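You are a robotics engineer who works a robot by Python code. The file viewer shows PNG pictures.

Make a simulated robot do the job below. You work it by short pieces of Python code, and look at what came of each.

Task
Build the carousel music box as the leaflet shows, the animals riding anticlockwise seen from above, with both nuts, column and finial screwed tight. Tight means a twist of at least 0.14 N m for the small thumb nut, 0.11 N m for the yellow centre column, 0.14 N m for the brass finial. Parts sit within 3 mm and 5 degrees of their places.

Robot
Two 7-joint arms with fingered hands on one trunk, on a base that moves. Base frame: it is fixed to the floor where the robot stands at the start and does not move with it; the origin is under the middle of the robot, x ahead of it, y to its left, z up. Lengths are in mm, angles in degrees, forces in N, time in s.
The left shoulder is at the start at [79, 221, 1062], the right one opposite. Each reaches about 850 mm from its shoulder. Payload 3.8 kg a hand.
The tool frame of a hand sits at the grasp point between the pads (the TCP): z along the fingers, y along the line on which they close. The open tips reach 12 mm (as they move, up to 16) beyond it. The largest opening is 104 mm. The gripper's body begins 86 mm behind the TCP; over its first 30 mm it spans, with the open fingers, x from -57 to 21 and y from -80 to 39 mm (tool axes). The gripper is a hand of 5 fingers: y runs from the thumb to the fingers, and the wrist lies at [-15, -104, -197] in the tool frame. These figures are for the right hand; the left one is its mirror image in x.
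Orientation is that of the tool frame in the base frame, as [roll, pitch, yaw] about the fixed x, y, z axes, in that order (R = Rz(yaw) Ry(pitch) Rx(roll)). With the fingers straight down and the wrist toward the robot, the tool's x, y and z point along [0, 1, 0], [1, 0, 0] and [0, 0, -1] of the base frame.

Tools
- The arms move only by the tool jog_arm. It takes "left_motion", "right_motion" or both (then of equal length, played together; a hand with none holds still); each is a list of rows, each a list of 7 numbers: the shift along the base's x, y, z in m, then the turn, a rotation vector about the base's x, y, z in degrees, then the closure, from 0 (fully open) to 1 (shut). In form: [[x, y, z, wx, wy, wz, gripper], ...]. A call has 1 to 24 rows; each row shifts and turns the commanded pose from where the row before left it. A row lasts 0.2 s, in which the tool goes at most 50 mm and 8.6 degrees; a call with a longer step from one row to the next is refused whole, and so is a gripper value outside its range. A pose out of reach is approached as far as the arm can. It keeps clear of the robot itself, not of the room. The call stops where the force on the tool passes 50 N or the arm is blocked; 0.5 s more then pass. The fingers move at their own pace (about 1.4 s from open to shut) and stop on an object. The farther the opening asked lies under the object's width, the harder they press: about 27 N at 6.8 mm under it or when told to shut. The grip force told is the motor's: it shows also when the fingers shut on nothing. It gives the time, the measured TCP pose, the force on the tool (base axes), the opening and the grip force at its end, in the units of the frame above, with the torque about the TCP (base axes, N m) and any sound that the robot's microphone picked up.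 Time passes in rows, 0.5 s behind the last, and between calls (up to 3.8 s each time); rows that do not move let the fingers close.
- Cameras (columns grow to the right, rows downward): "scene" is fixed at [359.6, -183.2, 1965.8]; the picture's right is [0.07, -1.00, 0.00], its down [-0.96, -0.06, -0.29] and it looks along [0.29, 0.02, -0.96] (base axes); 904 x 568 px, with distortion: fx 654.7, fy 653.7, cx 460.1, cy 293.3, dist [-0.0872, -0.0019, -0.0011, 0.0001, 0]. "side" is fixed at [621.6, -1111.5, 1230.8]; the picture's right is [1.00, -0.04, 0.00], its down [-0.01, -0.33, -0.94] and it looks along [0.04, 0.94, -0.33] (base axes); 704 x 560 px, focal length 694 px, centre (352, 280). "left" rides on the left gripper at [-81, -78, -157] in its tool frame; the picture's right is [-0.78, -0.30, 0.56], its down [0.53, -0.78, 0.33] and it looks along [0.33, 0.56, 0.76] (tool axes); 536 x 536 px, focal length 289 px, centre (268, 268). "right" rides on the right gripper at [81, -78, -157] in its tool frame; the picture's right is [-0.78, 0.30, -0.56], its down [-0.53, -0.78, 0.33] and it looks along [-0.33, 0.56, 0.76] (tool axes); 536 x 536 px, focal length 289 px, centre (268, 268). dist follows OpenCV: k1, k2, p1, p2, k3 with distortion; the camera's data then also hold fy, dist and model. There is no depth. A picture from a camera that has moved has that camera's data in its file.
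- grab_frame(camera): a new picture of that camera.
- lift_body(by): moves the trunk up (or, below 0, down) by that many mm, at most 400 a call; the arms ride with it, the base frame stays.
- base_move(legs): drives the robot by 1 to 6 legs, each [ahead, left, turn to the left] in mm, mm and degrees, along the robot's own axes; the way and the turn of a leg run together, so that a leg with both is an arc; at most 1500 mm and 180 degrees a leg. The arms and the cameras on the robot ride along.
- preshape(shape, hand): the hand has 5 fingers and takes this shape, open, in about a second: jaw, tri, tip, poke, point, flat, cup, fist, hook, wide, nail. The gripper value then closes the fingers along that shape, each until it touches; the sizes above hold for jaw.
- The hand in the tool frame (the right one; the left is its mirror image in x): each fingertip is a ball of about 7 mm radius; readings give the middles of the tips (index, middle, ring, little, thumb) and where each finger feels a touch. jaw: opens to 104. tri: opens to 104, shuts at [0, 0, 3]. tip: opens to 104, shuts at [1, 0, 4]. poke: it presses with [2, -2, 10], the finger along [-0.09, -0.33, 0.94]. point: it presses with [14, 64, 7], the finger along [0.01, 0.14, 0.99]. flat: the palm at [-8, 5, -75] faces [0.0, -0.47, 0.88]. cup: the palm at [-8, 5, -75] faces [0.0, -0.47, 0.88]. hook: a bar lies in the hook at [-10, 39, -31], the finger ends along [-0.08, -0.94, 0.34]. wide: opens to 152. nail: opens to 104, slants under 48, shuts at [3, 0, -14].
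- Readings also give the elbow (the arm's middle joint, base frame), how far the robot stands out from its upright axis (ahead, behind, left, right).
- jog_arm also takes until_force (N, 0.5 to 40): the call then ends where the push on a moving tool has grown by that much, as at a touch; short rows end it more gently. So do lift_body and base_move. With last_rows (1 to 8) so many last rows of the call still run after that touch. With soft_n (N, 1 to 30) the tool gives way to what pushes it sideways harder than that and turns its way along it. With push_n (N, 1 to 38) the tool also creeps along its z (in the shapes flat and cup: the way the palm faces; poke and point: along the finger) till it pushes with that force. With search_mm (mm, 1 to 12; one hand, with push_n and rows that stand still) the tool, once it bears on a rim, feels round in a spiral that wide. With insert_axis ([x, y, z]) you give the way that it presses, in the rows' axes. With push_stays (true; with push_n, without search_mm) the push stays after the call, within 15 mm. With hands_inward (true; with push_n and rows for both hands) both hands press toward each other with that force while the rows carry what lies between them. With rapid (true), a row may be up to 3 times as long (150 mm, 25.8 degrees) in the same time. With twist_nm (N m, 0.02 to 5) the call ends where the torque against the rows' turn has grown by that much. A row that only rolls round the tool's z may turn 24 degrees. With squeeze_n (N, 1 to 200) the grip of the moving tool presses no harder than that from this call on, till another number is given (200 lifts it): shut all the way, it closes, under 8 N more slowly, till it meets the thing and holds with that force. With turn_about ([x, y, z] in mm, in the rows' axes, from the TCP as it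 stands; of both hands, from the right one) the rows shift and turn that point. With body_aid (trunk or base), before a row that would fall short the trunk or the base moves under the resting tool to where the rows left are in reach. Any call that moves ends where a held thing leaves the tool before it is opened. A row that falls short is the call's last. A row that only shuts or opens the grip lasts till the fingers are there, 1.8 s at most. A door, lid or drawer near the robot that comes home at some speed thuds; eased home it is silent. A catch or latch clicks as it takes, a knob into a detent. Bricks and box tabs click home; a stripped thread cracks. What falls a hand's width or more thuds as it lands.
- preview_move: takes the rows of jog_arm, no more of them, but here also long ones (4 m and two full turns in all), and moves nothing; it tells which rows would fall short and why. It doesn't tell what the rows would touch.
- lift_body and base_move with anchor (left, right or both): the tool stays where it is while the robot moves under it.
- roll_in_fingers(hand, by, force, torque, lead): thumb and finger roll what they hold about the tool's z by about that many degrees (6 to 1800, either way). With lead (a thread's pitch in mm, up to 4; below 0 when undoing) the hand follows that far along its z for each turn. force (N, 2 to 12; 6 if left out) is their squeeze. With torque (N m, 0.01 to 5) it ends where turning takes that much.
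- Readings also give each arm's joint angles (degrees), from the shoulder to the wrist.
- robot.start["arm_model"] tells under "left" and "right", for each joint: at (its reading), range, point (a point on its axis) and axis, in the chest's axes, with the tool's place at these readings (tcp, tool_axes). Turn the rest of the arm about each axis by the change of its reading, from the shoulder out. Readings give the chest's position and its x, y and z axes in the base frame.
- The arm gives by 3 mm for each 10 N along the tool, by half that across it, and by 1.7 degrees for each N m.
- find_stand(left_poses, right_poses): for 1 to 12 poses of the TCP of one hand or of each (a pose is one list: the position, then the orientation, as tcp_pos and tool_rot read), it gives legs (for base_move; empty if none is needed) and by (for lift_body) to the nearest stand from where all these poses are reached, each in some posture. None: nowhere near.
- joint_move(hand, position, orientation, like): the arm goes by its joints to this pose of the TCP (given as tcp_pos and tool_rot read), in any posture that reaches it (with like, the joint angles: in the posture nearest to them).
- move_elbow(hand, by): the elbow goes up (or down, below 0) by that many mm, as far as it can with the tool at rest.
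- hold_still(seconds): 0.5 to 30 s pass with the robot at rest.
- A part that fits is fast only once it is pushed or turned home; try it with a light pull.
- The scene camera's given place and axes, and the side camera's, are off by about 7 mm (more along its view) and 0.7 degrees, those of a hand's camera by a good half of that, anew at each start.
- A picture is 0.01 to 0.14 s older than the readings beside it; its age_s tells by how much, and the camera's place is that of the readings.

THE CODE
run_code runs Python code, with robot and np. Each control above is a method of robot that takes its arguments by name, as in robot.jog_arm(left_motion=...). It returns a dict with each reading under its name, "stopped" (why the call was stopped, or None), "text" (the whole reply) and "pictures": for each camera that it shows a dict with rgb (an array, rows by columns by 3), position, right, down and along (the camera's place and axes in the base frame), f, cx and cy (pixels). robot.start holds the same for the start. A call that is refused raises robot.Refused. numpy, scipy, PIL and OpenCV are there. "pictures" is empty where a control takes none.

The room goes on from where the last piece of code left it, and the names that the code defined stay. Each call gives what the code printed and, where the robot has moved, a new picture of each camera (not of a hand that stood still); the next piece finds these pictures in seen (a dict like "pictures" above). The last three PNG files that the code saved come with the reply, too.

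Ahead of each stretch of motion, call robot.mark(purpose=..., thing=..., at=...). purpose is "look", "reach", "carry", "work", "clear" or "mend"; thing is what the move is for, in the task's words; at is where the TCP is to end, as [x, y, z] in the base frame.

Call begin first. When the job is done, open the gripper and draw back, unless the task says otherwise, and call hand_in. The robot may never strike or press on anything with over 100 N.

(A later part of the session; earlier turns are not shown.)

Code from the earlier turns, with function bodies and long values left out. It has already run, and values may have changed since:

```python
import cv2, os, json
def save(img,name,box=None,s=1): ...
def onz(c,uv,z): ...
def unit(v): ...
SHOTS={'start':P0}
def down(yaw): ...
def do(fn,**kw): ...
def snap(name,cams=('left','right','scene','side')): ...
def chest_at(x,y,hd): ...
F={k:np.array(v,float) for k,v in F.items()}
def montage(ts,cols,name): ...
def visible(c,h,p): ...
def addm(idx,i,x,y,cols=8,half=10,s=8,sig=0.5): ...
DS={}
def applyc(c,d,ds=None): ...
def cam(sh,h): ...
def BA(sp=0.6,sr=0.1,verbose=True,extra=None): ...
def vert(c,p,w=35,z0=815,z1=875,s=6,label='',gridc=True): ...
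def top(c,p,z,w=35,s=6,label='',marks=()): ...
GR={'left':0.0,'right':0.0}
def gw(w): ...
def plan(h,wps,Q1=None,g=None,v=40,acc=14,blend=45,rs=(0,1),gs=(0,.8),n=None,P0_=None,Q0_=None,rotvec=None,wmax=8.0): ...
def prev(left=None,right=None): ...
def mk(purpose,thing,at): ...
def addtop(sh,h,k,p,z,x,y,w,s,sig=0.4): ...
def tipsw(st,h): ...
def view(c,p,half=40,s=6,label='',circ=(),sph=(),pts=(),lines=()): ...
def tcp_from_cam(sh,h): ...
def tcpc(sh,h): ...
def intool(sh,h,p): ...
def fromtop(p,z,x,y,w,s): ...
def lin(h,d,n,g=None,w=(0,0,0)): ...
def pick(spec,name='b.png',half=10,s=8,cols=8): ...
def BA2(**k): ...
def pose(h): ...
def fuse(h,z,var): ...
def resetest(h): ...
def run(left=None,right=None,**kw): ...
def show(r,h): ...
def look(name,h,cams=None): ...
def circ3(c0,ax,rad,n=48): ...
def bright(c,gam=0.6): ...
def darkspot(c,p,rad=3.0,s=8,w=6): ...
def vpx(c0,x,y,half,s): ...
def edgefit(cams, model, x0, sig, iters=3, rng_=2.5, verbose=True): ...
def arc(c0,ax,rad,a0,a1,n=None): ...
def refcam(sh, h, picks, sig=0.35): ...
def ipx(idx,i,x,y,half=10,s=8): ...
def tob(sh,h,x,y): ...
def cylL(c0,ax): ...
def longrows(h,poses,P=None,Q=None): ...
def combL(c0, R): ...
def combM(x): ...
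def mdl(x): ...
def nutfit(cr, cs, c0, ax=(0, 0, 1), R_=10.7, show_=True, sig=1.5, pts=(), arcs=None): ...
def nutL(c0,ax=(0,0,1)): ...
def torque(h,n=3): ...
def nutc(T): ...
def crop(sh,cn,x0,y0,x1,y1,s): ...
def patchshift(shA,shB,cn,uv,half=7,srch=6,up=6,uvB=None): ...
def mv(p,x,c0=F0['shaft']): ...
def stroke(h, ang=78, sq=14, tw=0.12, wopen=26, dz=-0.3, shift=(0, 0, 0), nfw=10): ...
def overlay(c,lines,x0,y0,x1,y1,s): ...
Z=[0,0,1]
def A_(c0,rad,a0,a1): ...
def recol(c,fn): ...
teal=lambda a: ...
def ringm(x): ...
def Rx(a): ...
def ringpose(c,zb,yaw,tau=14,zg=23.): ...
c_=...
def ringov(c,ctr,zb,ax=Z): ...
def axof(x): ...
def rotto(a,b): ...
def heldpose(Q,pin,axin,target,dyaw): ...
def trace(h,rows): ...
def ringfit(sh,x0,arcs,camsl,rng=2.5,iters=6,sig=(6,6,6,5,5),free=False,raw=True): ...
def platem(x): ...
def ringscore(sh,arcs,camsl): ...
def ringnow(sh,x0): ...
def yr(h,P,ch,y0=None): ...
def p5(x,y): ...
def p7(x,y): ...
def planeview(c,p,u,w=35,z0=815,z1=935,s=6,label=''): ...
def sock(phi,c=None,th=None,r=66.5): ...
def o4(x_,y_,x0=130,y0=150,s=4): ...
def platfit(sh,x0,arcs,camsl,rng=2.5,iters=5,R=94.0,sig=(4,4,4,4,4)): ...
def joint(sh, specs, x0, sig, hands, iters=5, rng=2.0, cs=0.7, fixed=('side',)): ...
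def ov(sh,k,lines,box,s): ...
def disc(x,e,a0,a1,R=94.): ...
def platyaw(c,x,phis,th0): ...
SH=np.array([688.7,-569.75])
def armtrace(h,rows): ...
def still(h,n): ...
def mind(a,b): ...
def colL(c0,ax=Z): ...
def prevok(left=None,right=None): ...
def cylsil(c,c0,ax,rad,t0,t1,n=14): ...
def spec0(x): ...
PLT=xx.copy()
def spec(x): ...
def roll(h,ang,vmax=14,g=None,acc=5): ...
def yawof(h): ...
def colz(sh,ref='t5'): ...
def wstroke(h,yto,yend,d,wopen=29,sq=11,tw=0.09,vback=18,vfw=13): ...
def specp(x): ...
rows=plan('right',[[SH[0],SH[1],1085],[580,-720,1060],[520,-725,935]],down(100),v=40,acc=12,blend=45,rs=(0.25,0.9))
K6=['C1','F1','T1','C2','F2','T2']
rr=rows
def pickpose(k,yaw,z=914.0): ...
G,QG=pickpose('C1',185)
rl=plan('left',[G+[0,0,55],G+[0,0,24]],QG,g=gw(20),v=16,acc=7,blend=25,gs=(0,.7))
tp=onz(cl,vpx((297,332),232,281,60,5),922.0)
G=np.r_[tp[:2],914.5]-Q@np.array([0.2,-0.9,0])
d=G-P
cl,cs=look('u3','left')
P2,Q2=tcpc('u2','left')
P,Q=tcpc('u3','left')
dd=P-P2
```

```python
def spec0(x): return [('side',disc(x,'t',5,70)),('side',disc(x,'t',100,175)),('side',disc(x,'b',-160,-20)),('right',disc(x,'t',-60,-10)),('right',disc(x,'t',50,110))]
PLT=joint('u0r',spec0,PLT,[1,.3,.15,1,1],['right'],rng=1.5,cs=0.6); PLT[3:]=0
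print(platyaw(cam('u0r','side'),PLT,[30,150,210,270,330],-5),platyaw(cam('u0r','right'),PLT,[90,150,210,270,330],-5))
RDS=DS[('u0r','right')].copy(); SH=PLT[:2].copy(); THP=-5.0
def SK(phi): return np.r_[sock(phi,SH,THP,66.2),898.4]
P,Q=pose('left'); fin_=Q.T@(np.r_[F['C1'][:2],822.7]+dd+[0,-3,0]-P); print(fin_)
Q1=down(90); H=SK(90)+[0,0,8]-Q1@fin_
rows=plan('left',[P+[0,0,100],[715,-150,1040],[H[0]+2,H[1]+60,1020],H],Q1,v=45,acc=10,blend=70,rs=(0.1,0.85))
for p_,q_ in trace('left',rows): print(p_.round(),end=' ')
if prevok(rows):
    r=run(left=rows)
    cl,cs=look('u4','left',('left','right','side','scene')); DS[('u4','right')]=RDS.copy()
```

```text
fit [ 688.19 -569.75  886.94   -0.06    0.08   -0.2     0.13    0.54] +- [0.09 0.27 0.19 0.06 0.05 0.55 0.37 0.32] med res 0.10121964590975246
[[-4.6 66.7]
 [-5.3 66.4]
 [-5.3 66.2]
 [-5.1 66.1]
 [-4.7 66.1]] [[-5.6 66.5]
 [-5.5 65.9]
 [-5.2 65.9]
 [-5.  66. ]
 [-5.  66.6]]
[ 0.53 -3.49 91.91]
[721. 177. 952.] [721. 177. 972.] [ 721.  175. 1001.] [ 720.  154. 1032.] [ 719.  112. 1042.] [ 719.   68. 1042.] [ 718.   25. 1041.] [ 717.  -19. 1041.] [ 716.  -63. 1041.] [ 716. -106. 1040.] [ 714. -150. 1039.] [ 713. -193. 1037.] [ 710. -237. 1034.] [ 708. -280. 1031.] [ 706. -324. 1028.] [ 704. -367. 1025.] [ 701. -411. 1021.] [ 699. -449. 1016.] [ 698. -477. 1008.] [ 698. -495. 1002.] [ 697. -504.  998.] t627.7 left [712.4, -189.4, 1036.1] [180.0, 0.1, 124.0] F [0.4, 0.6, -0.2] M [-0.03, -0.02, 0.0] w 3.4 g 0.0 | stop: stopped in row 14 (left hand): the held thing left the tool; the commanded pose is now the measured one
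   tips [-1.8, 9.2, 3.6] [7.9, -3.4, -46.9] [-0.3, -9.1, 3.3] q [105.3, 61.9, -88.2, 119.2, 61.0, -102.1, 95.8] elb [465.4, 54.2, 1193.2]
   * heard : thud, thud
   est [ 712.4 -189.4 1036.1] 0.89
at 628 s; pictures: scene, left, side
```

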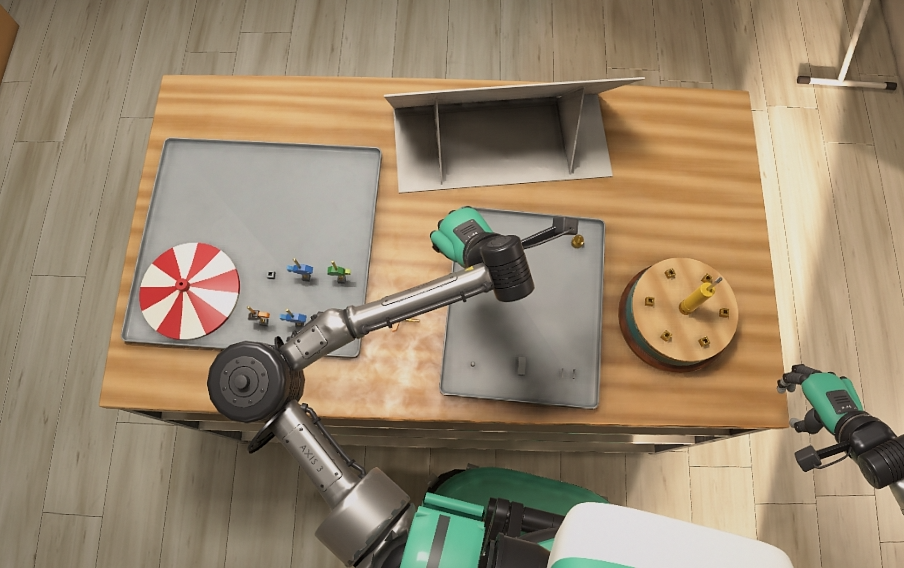

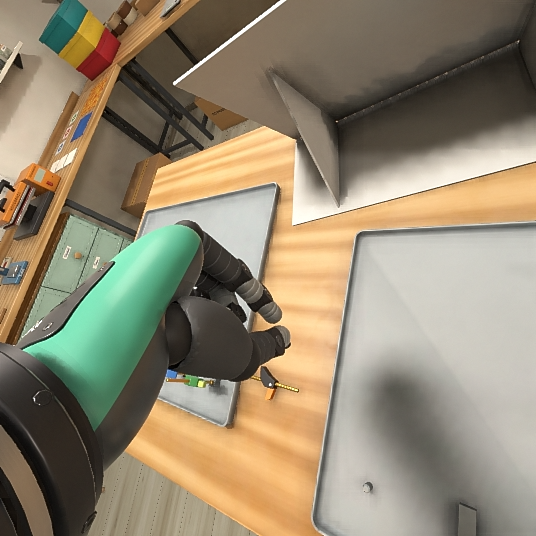

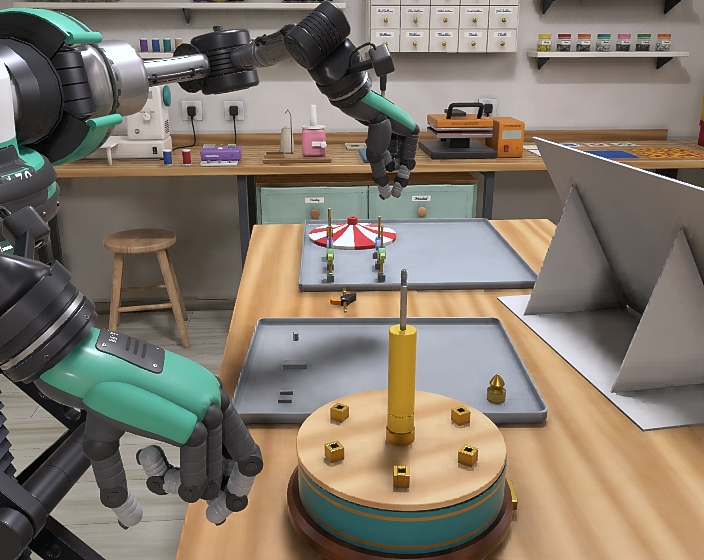

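```python
cl,cs=look('u4','left',('left','right','side','scene')); sc_=cam('u4','scene')
TC=onz(cl,(268,381),826); print(TC)
montage([top(cl,TC,826,65,5,'left z826'),top(sc_,TC,826,65,5,'scene'),view(cs,TC,40,8,'side')[:650,:650] if False else cv2.resize(view(cs,TC,40,8,'side'),(650,650))],3,'a.png')
save(np.hstack([crop('u0','side',300,190,420,300,6),crop('u4','side',300,190,420,300,6)]),'b.png')
```

```text
[652.92 -56.48 826.  ]
at 628 s; pictures: a.png, b.png
```

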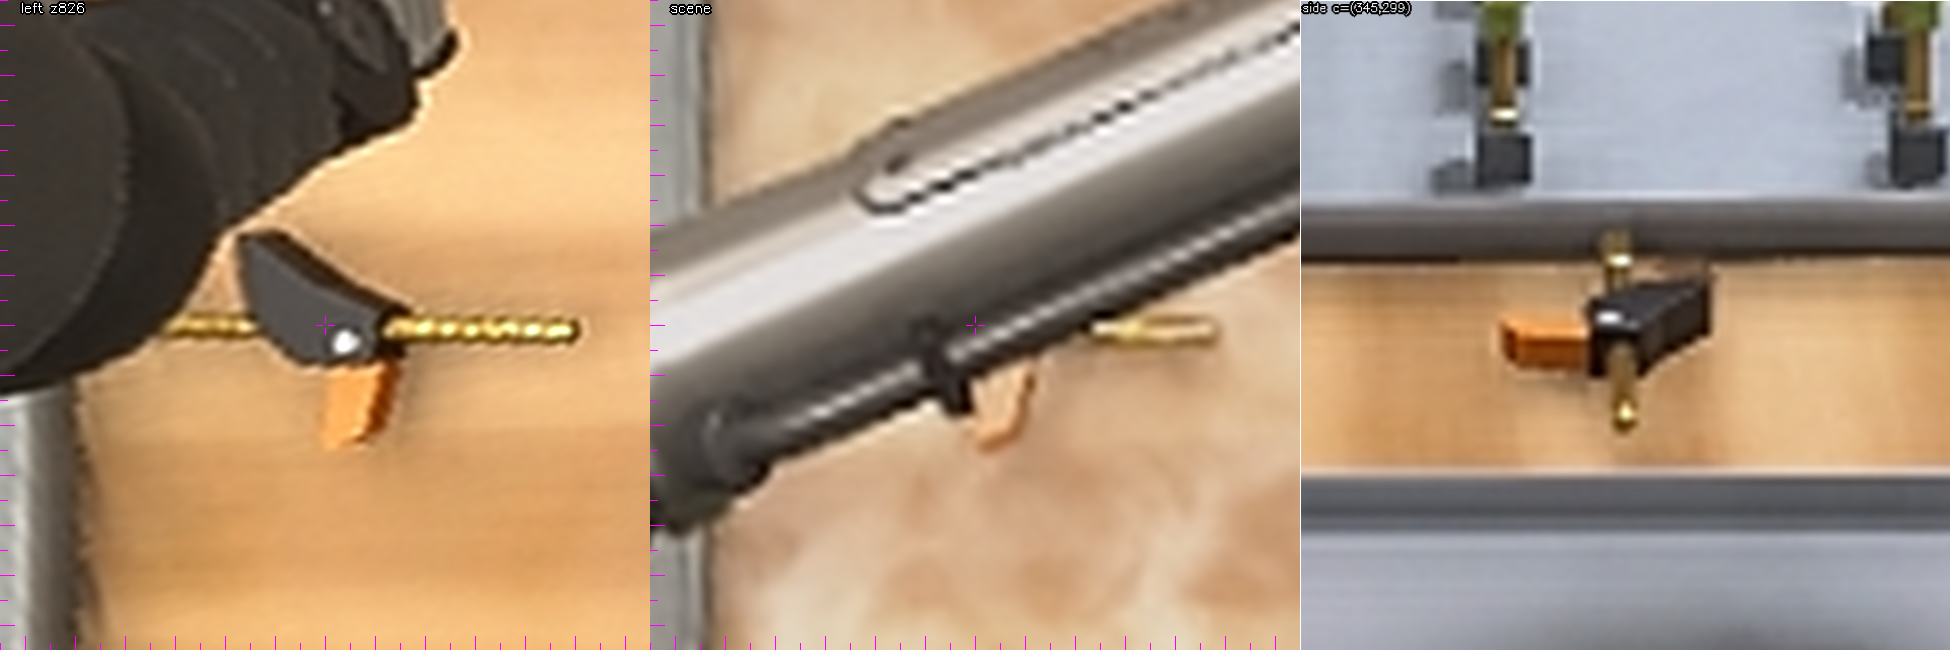

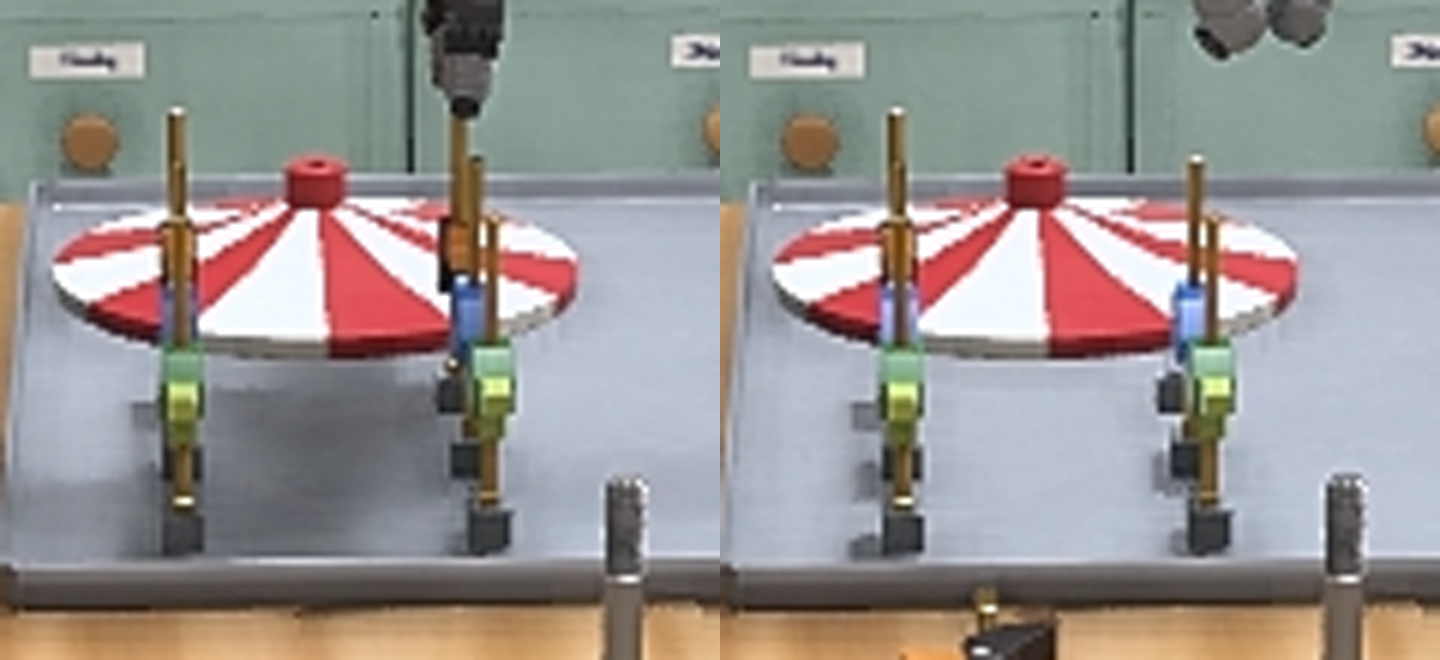

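```python
def tooldraw(sh,camn,h,box,s,lines):
    P,Q=tcpc(sh,h); return overlay(cam(sh,camn),[P+np.array(L)@Q.T for L in lines],*box,s)
def vline(x_,y_,z0,z1): return [[x_,y_,z] for z in np.arange(z0,z1,-2.)]
LL=[vline(-57.3,33.1,10,-45),vline(0,54.2,10,-51),vline(0,63.2,-51,-106),vline(0,0,10,-45)]
ims=[tooldraw('t6','side','right',(320,200,480,380),4,LL),tooldraw('tc','side','right',(340,200,500,380),4,LL),tooldraw('u0r','side','right',(90,380,250,560),4,[])]
ims[2]=tooldraw('t4','side','right',(340,190,500,370),4,LL)
montage(ims,3,'a.png')
montage([tooldraw('t4','scene','right',(670,210,790,330),5,LL),tooldraw('t6','scene','right',(660,220,780,340),5,LL),tooldraw('tc','scene','right',(670,220,790,340),5,LL)],3,'b.png')
```

```text
at 628 s; pictures: a.png, b.png
```

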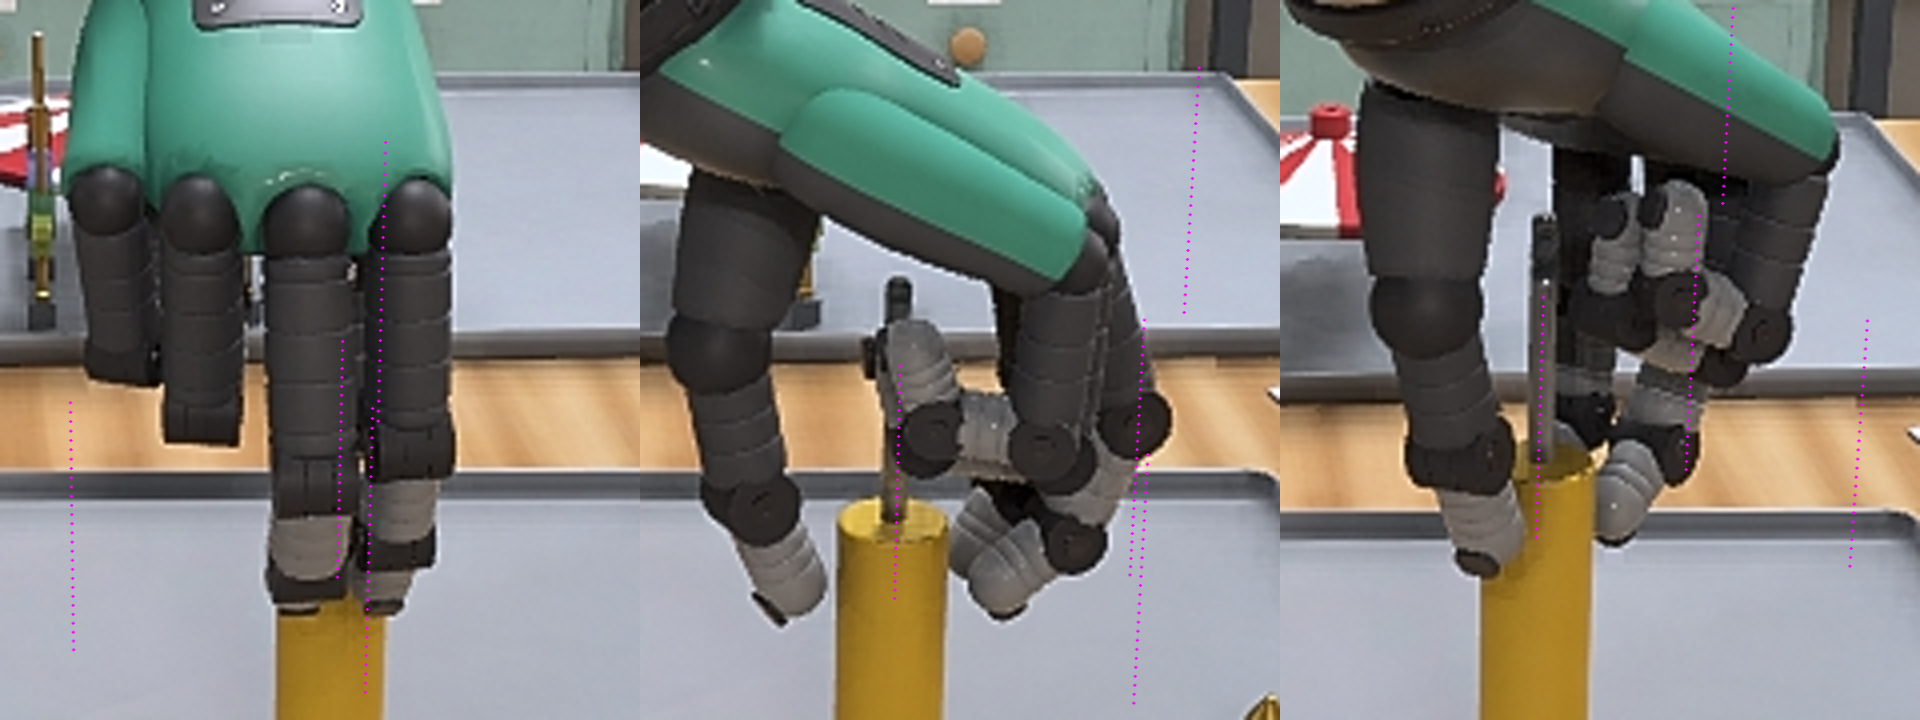

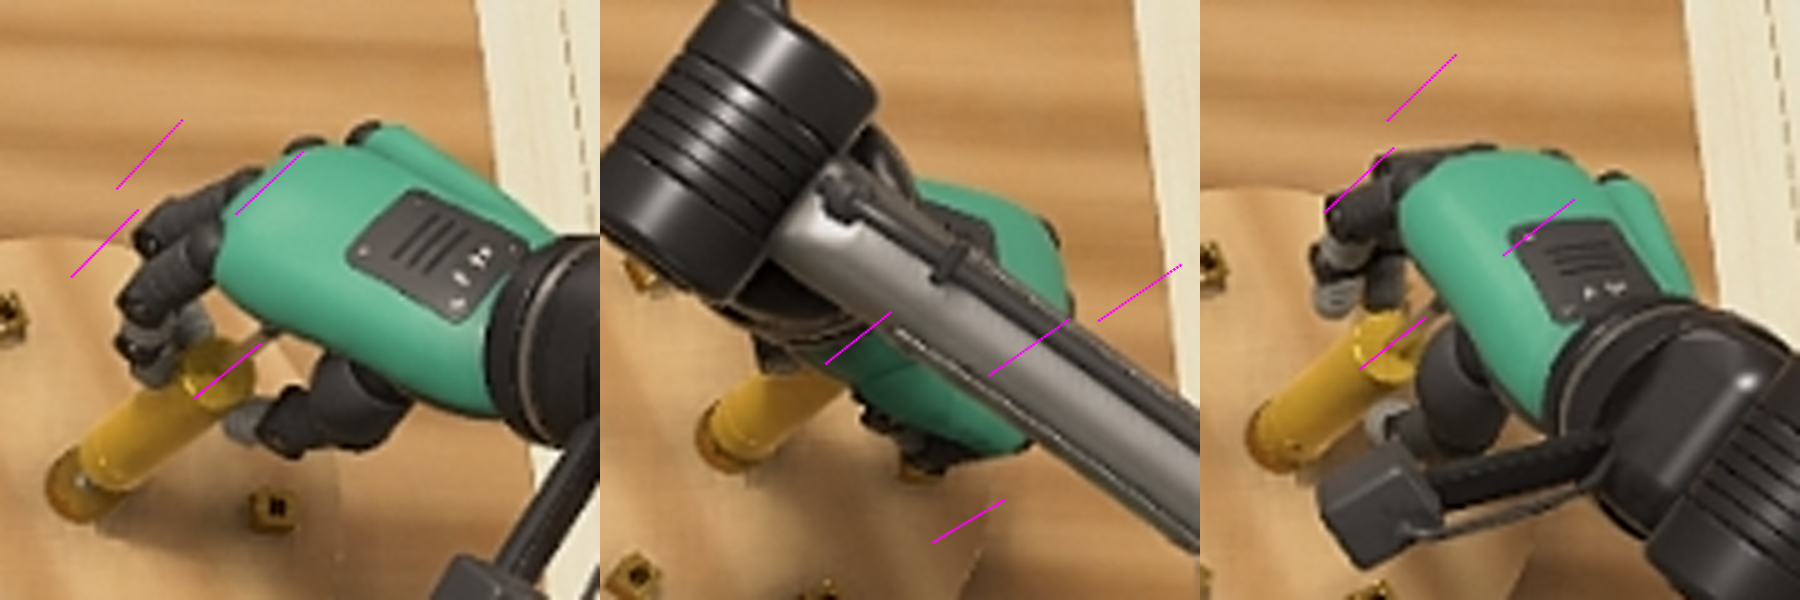

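```python
snap('v0')
for k in ('left','right','scene','side'):
    c=SHOTS['v0'][k]; print(k,c['rgb'].shape,np.round(c['position'],1))
a=crop('v0','left',0,0,536,536,2)
print(type(a))
save(a,'a.png') if not hasattr(a,'save') else a.save('a.png')
b=crop('v0','scene',0,0,904,568,2); b.save('b.png')
c_=crop('v0','right',0,0,536,536,2); c_.save('c.png')
```

```text
left (536, 536, 3) [ 692.4 -301.2 1193.1]
right (536, 536, 3) [ 430.  -656.  1094.5]
scene (568, 904, 3) [ 359.6 -183.2 1965.8]
side (560, 704, 3) [  621.6 -1111.5  1230.8]
<class 'numpy.ndarray'>
Traceback (most recent call last):
  File "code180", line 8, in <module>
    b=crop('v0','scene',0,0,904,568,2); b.save('b.png')
                                        ^^^^^^
AttributeError: 'numpy.ndarray' object has no attribute 'save'. Did you mean: 'ravel'?
at 628 s; pictures: a.png
```

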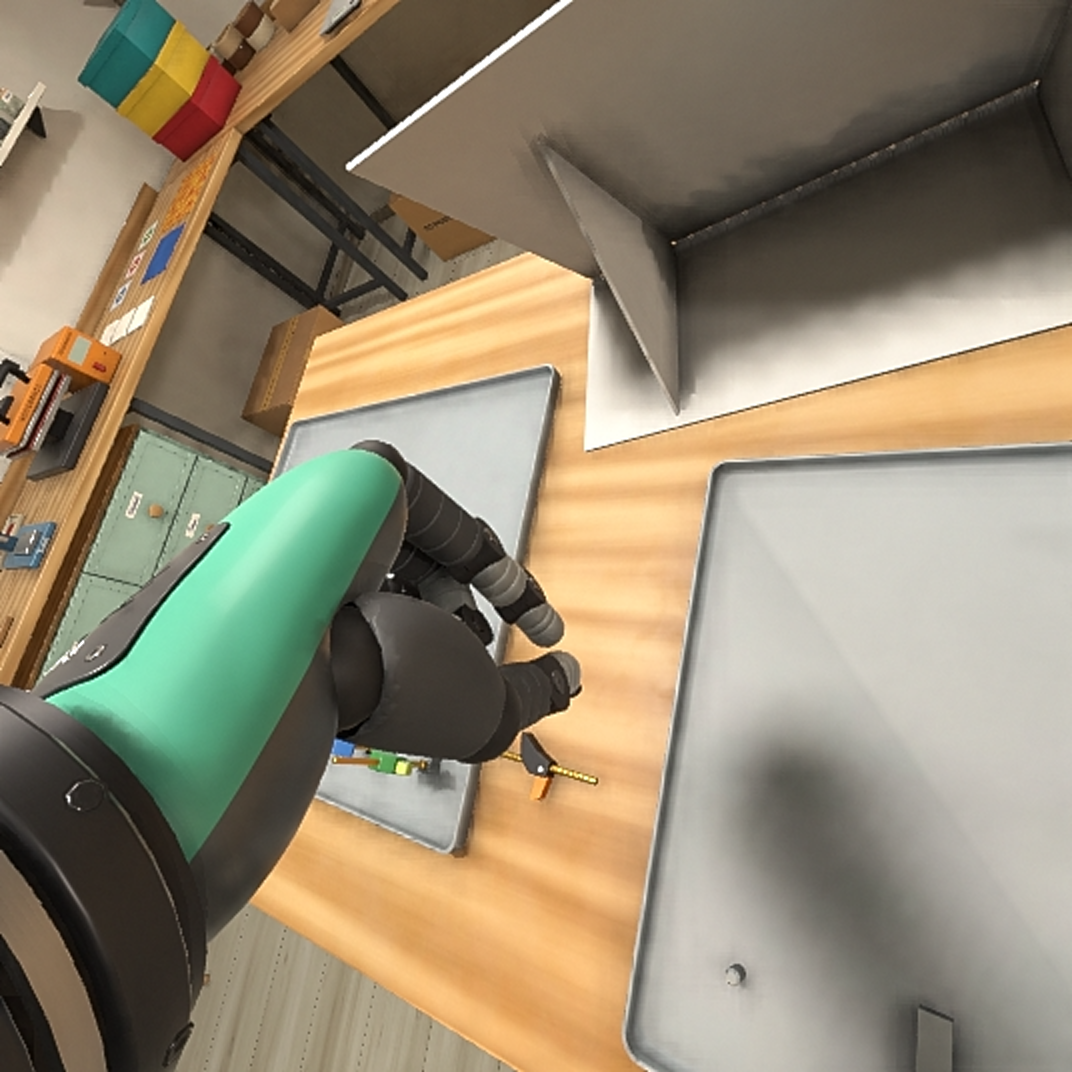

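```python
save(crop('v0','scene',0,0,904,568,2),'b.png')
save(crop('v0','right',0,0,536,536,2),'c.png')
save(crop('v0','side',0,0,704,560,2),'a.png')
```

```text
at 628 s; pictures: b.png, c.png, a.png
```

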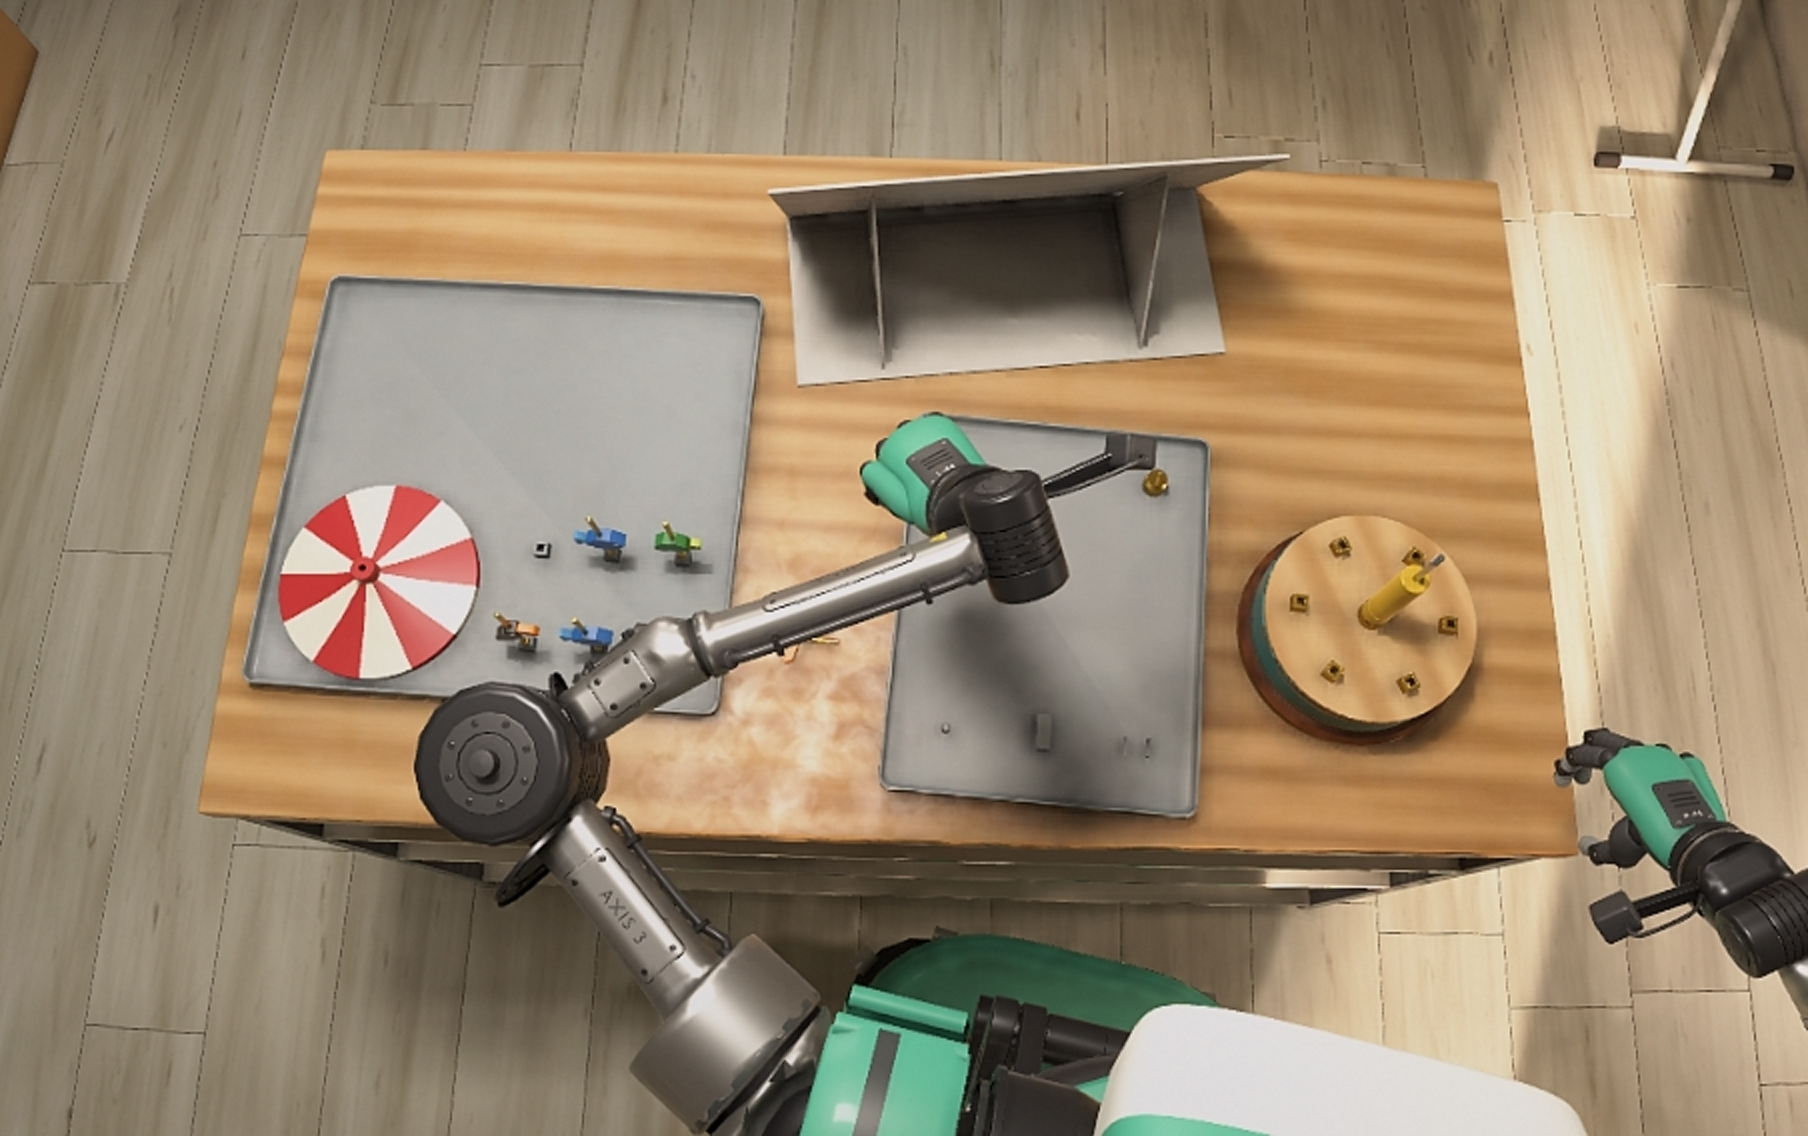

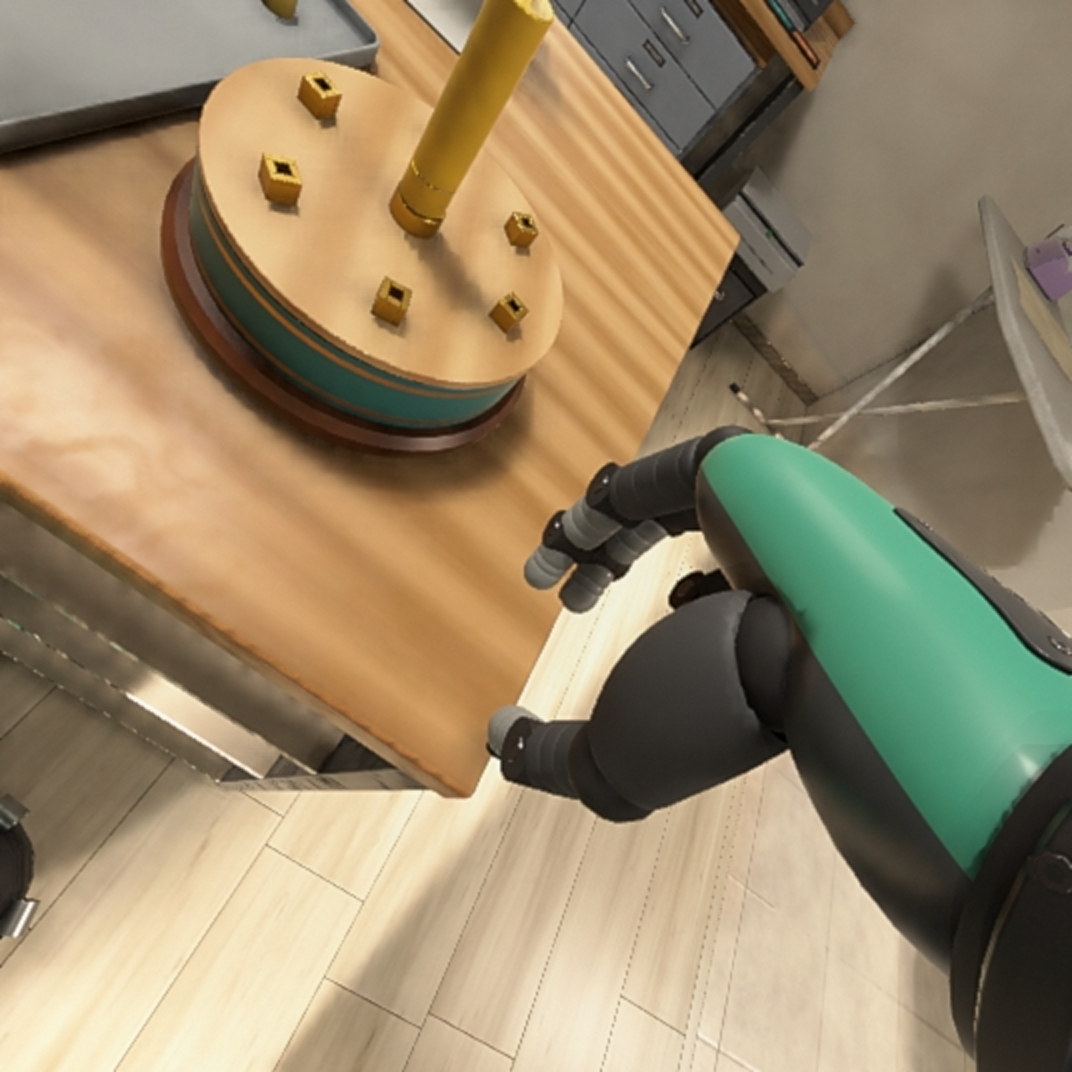

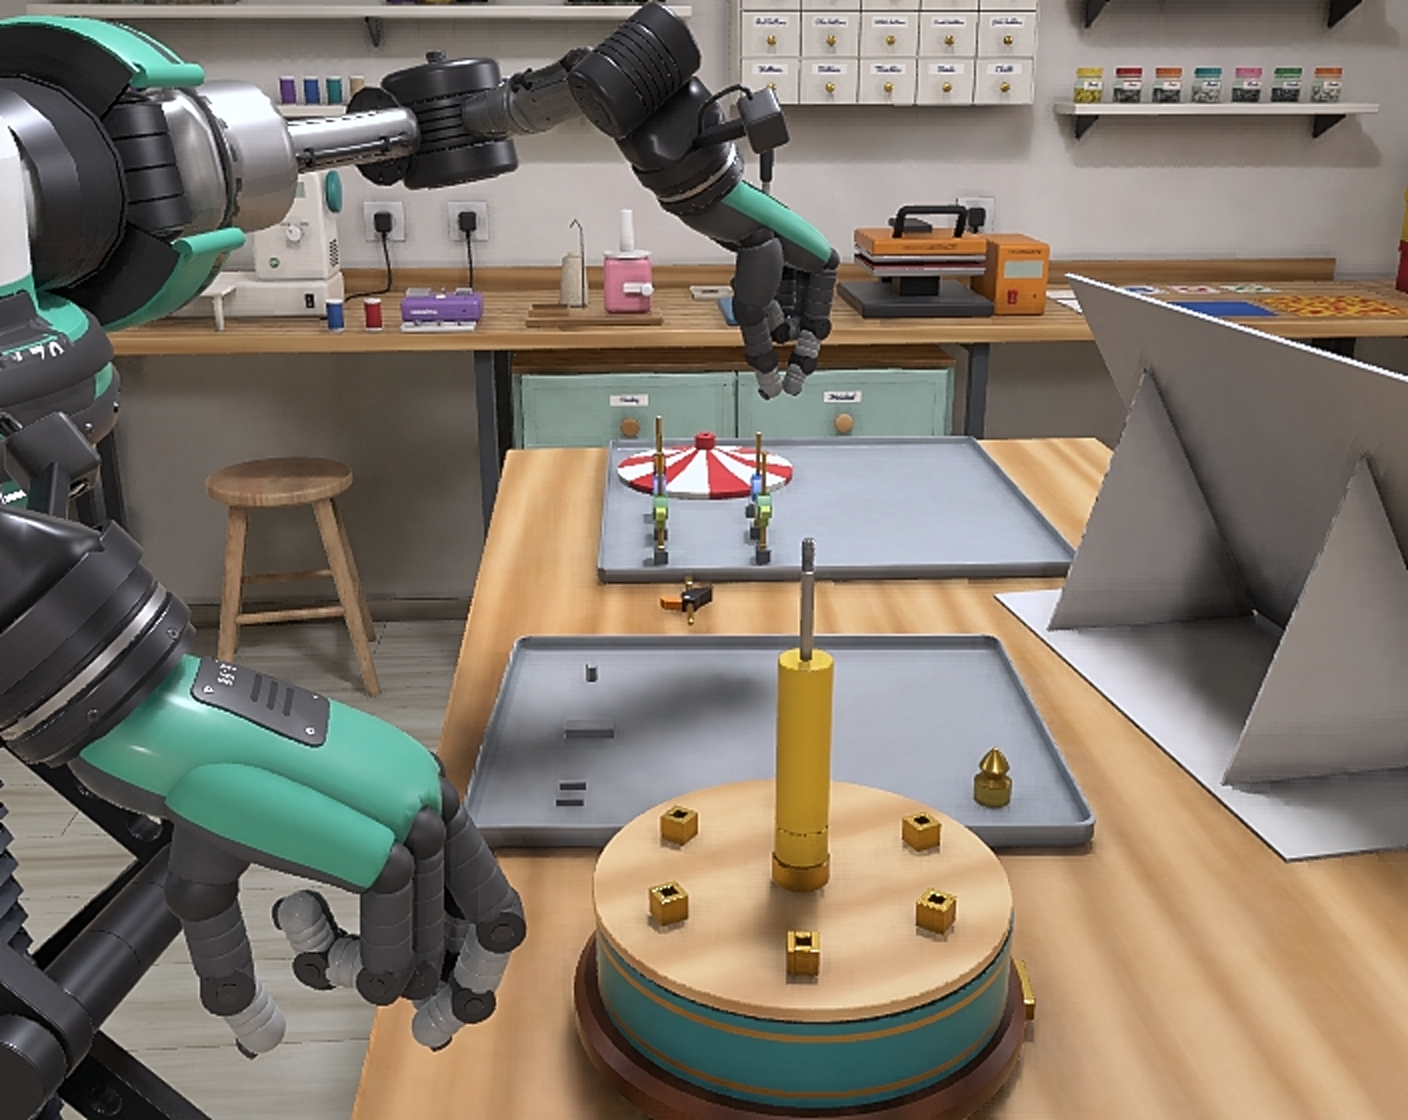

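```python
cL=cam('v0','left'); cS=cam('v0','side'); cC=cam('v0','scene')
t1=top(cL,[652,-57,826],832,w=60,s=7,label='left z832')
t2=top(cS,[652,-57,826],832,w=60,s=7,label='side z832')
montage([t1,t2],2,'a.png')
save(crop('v0','left',240,355,310,410,14),'b.png')
save(crop('v0','side',315,190,400,320,9),'c.png')
```

```text
at 628 s; pictures: a.png, b.png, c.png
```

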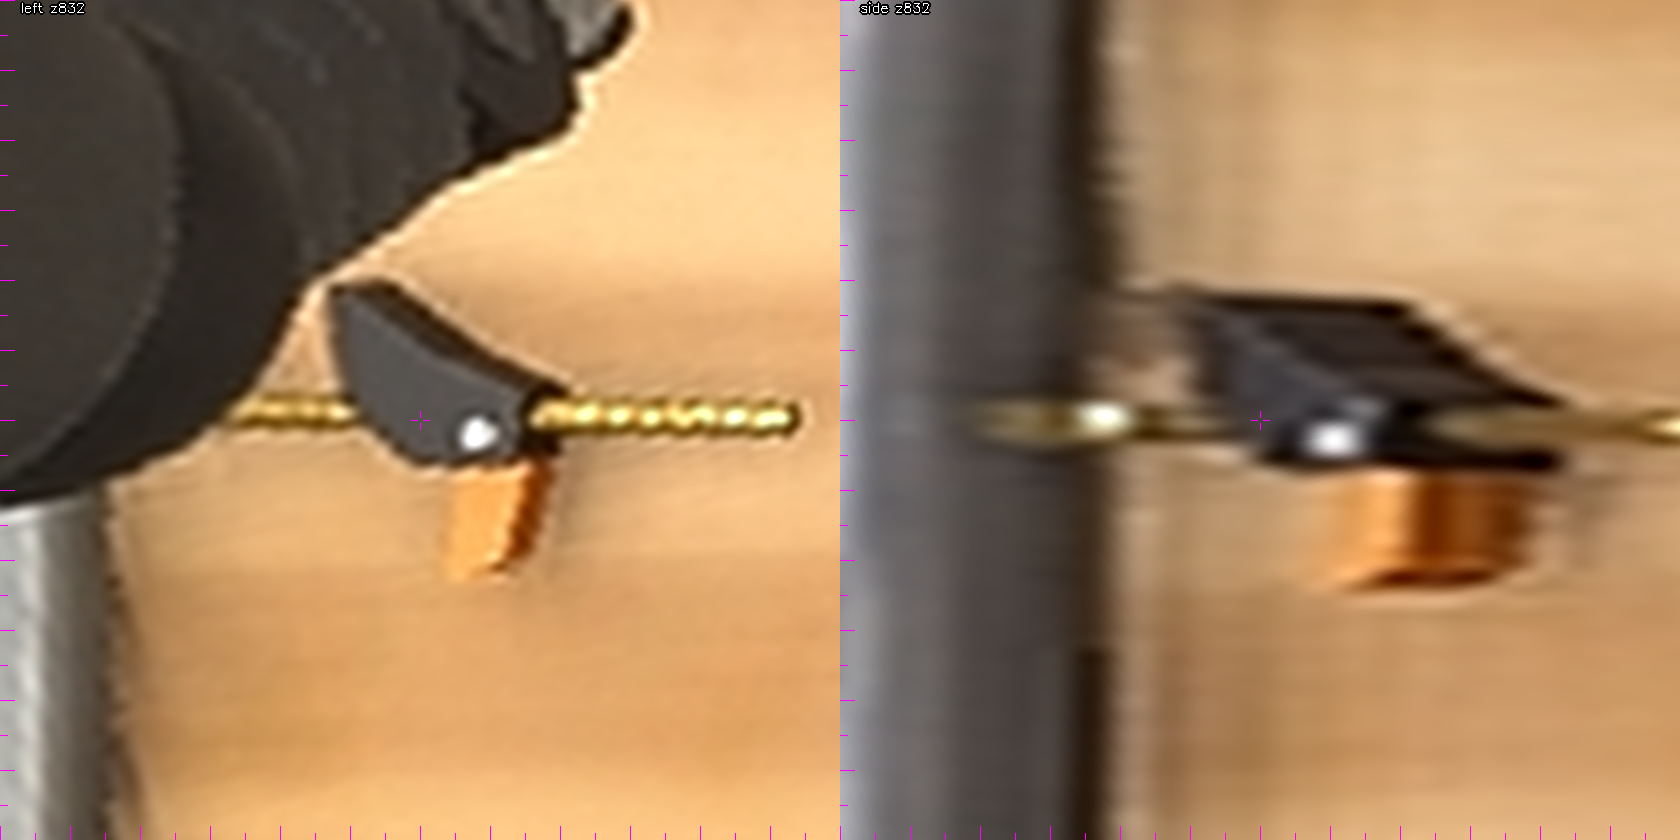

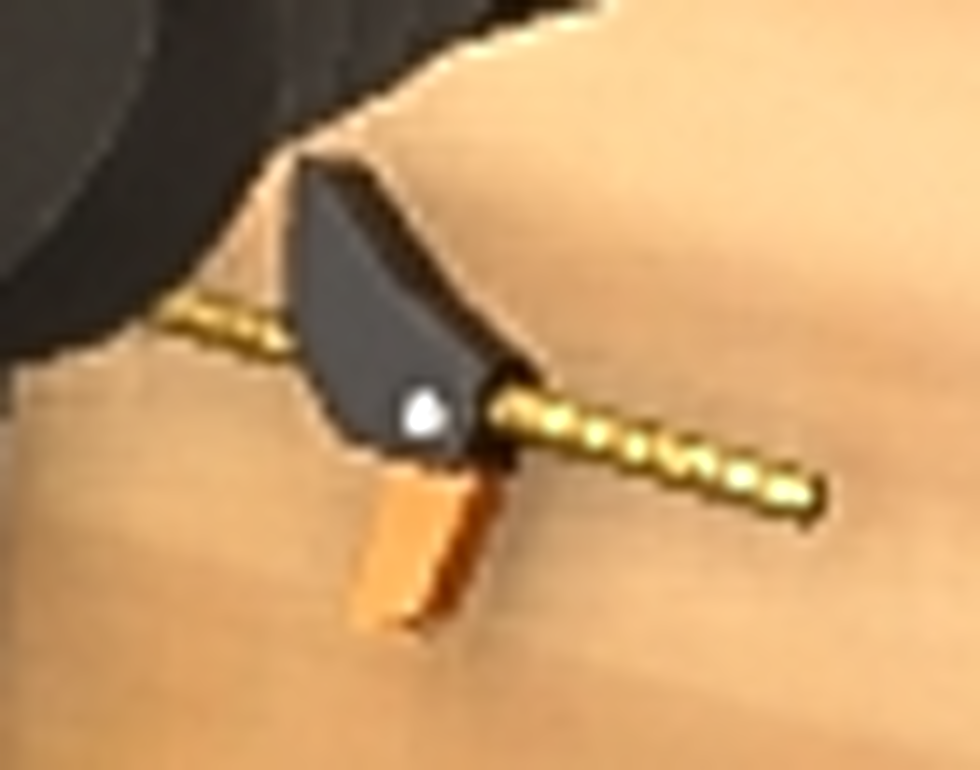

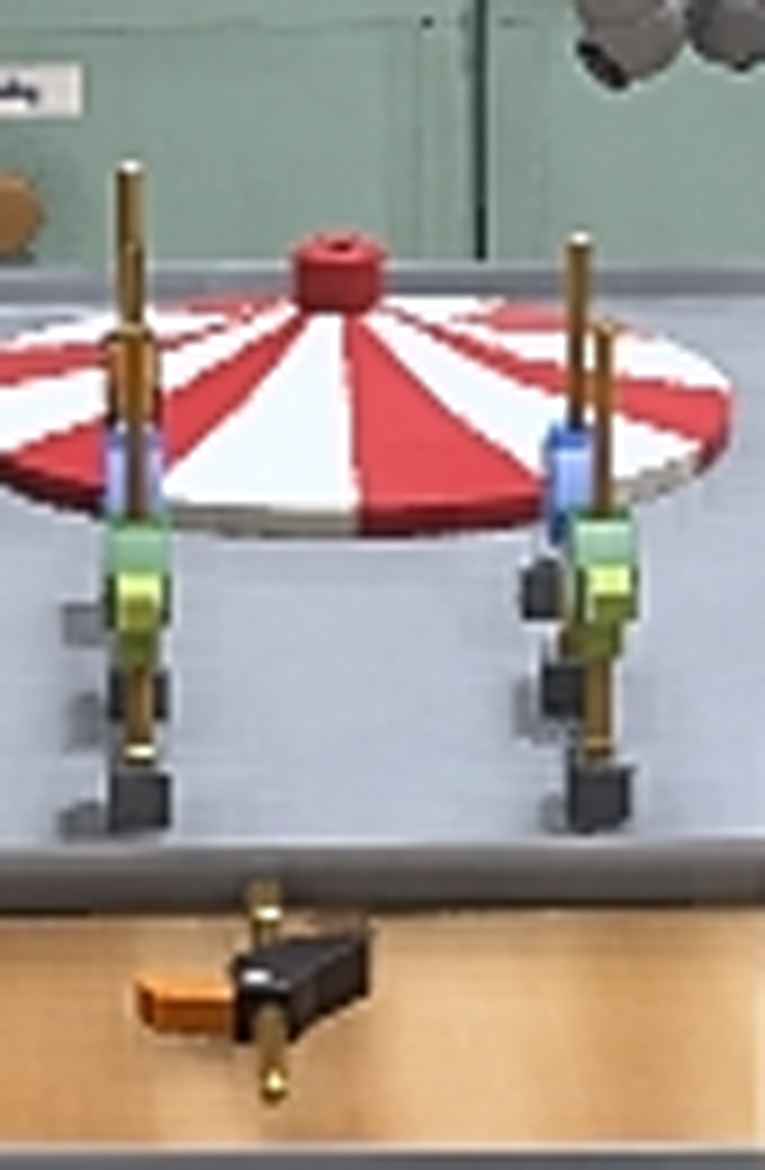

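```python
for sh in ('u0','u1','u2','u3'):
    print(sh,{k:np.round(SHOTS[sh][k]['position']).tolist() for k in SHOTS[sh] if isinstance(SHOTS[sh][k],dict) and 'position' in SHOTS[sh][k]}, [k for k in SHOTS[sh]])
ts=[]
for sh in ('u1','u2'):
    c=cam(sh,'left')
    for k in ('T1','F1','C2'):
        p=np.array([F[k][0]-6,F[k][1],870.])
        ts.append(planeview(c,p,np.array([0,-1.,0]),w=35,z0=815,z1=935,s=6,label=sh+k))
montage(ts,3,'a.png')
save(crop('u1','left',0,0,536,536,2),'b.png')
print({k:np.round(F[k],1) for k in ('T1','T2','F1','F2','C1','C2')})
```

```text
u0 {'left': [808.0, 106.0, 1095.0], 'right': [429.0, -657.0, 1094.0], 'side': [622.0, -1112.0, 1231.0], 'scene': [360.0, -183.0, 1966.0]} ['left', 'right', 'side', 'scene', 'st']
u1 {'left': [808.0, 107.0, 1072.0], 'side': [622.0, -1112.0, 1231.0], 'scene': [360.0, -183.0, 1966.0]} ['left', 'side', 'scene', 'st']
u2 {'left': [808.0, 107.0, 1072.0], 'side': [622.0, -1112.0, 1231.0], 'scene': [360.0, -183.0, 1966.0]} ['left', 'side', 'scene', 'st']
u3 {'left': [808.0, 106.0, 1100.0], 'side': [622.0, -1112.0, 1231.0], 'scene': [360.0, -183.0, 1966.0]} ['left', 'side', 'scene', 'st']
{'T1': array([720.2,  43.5, 922. ]), 'T2': array([630.2,  43.1, 922. ]), 'F1': array([720.6, 110.2, 922. ]), 'F2': array([630.1, 109.9, 922. ]), 'C1': array([720.4, 176.4, 922. ]), 'C2': array([630.3, 176.6, 922. ])}
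at 628 s; pictures: a.png, b.png
```

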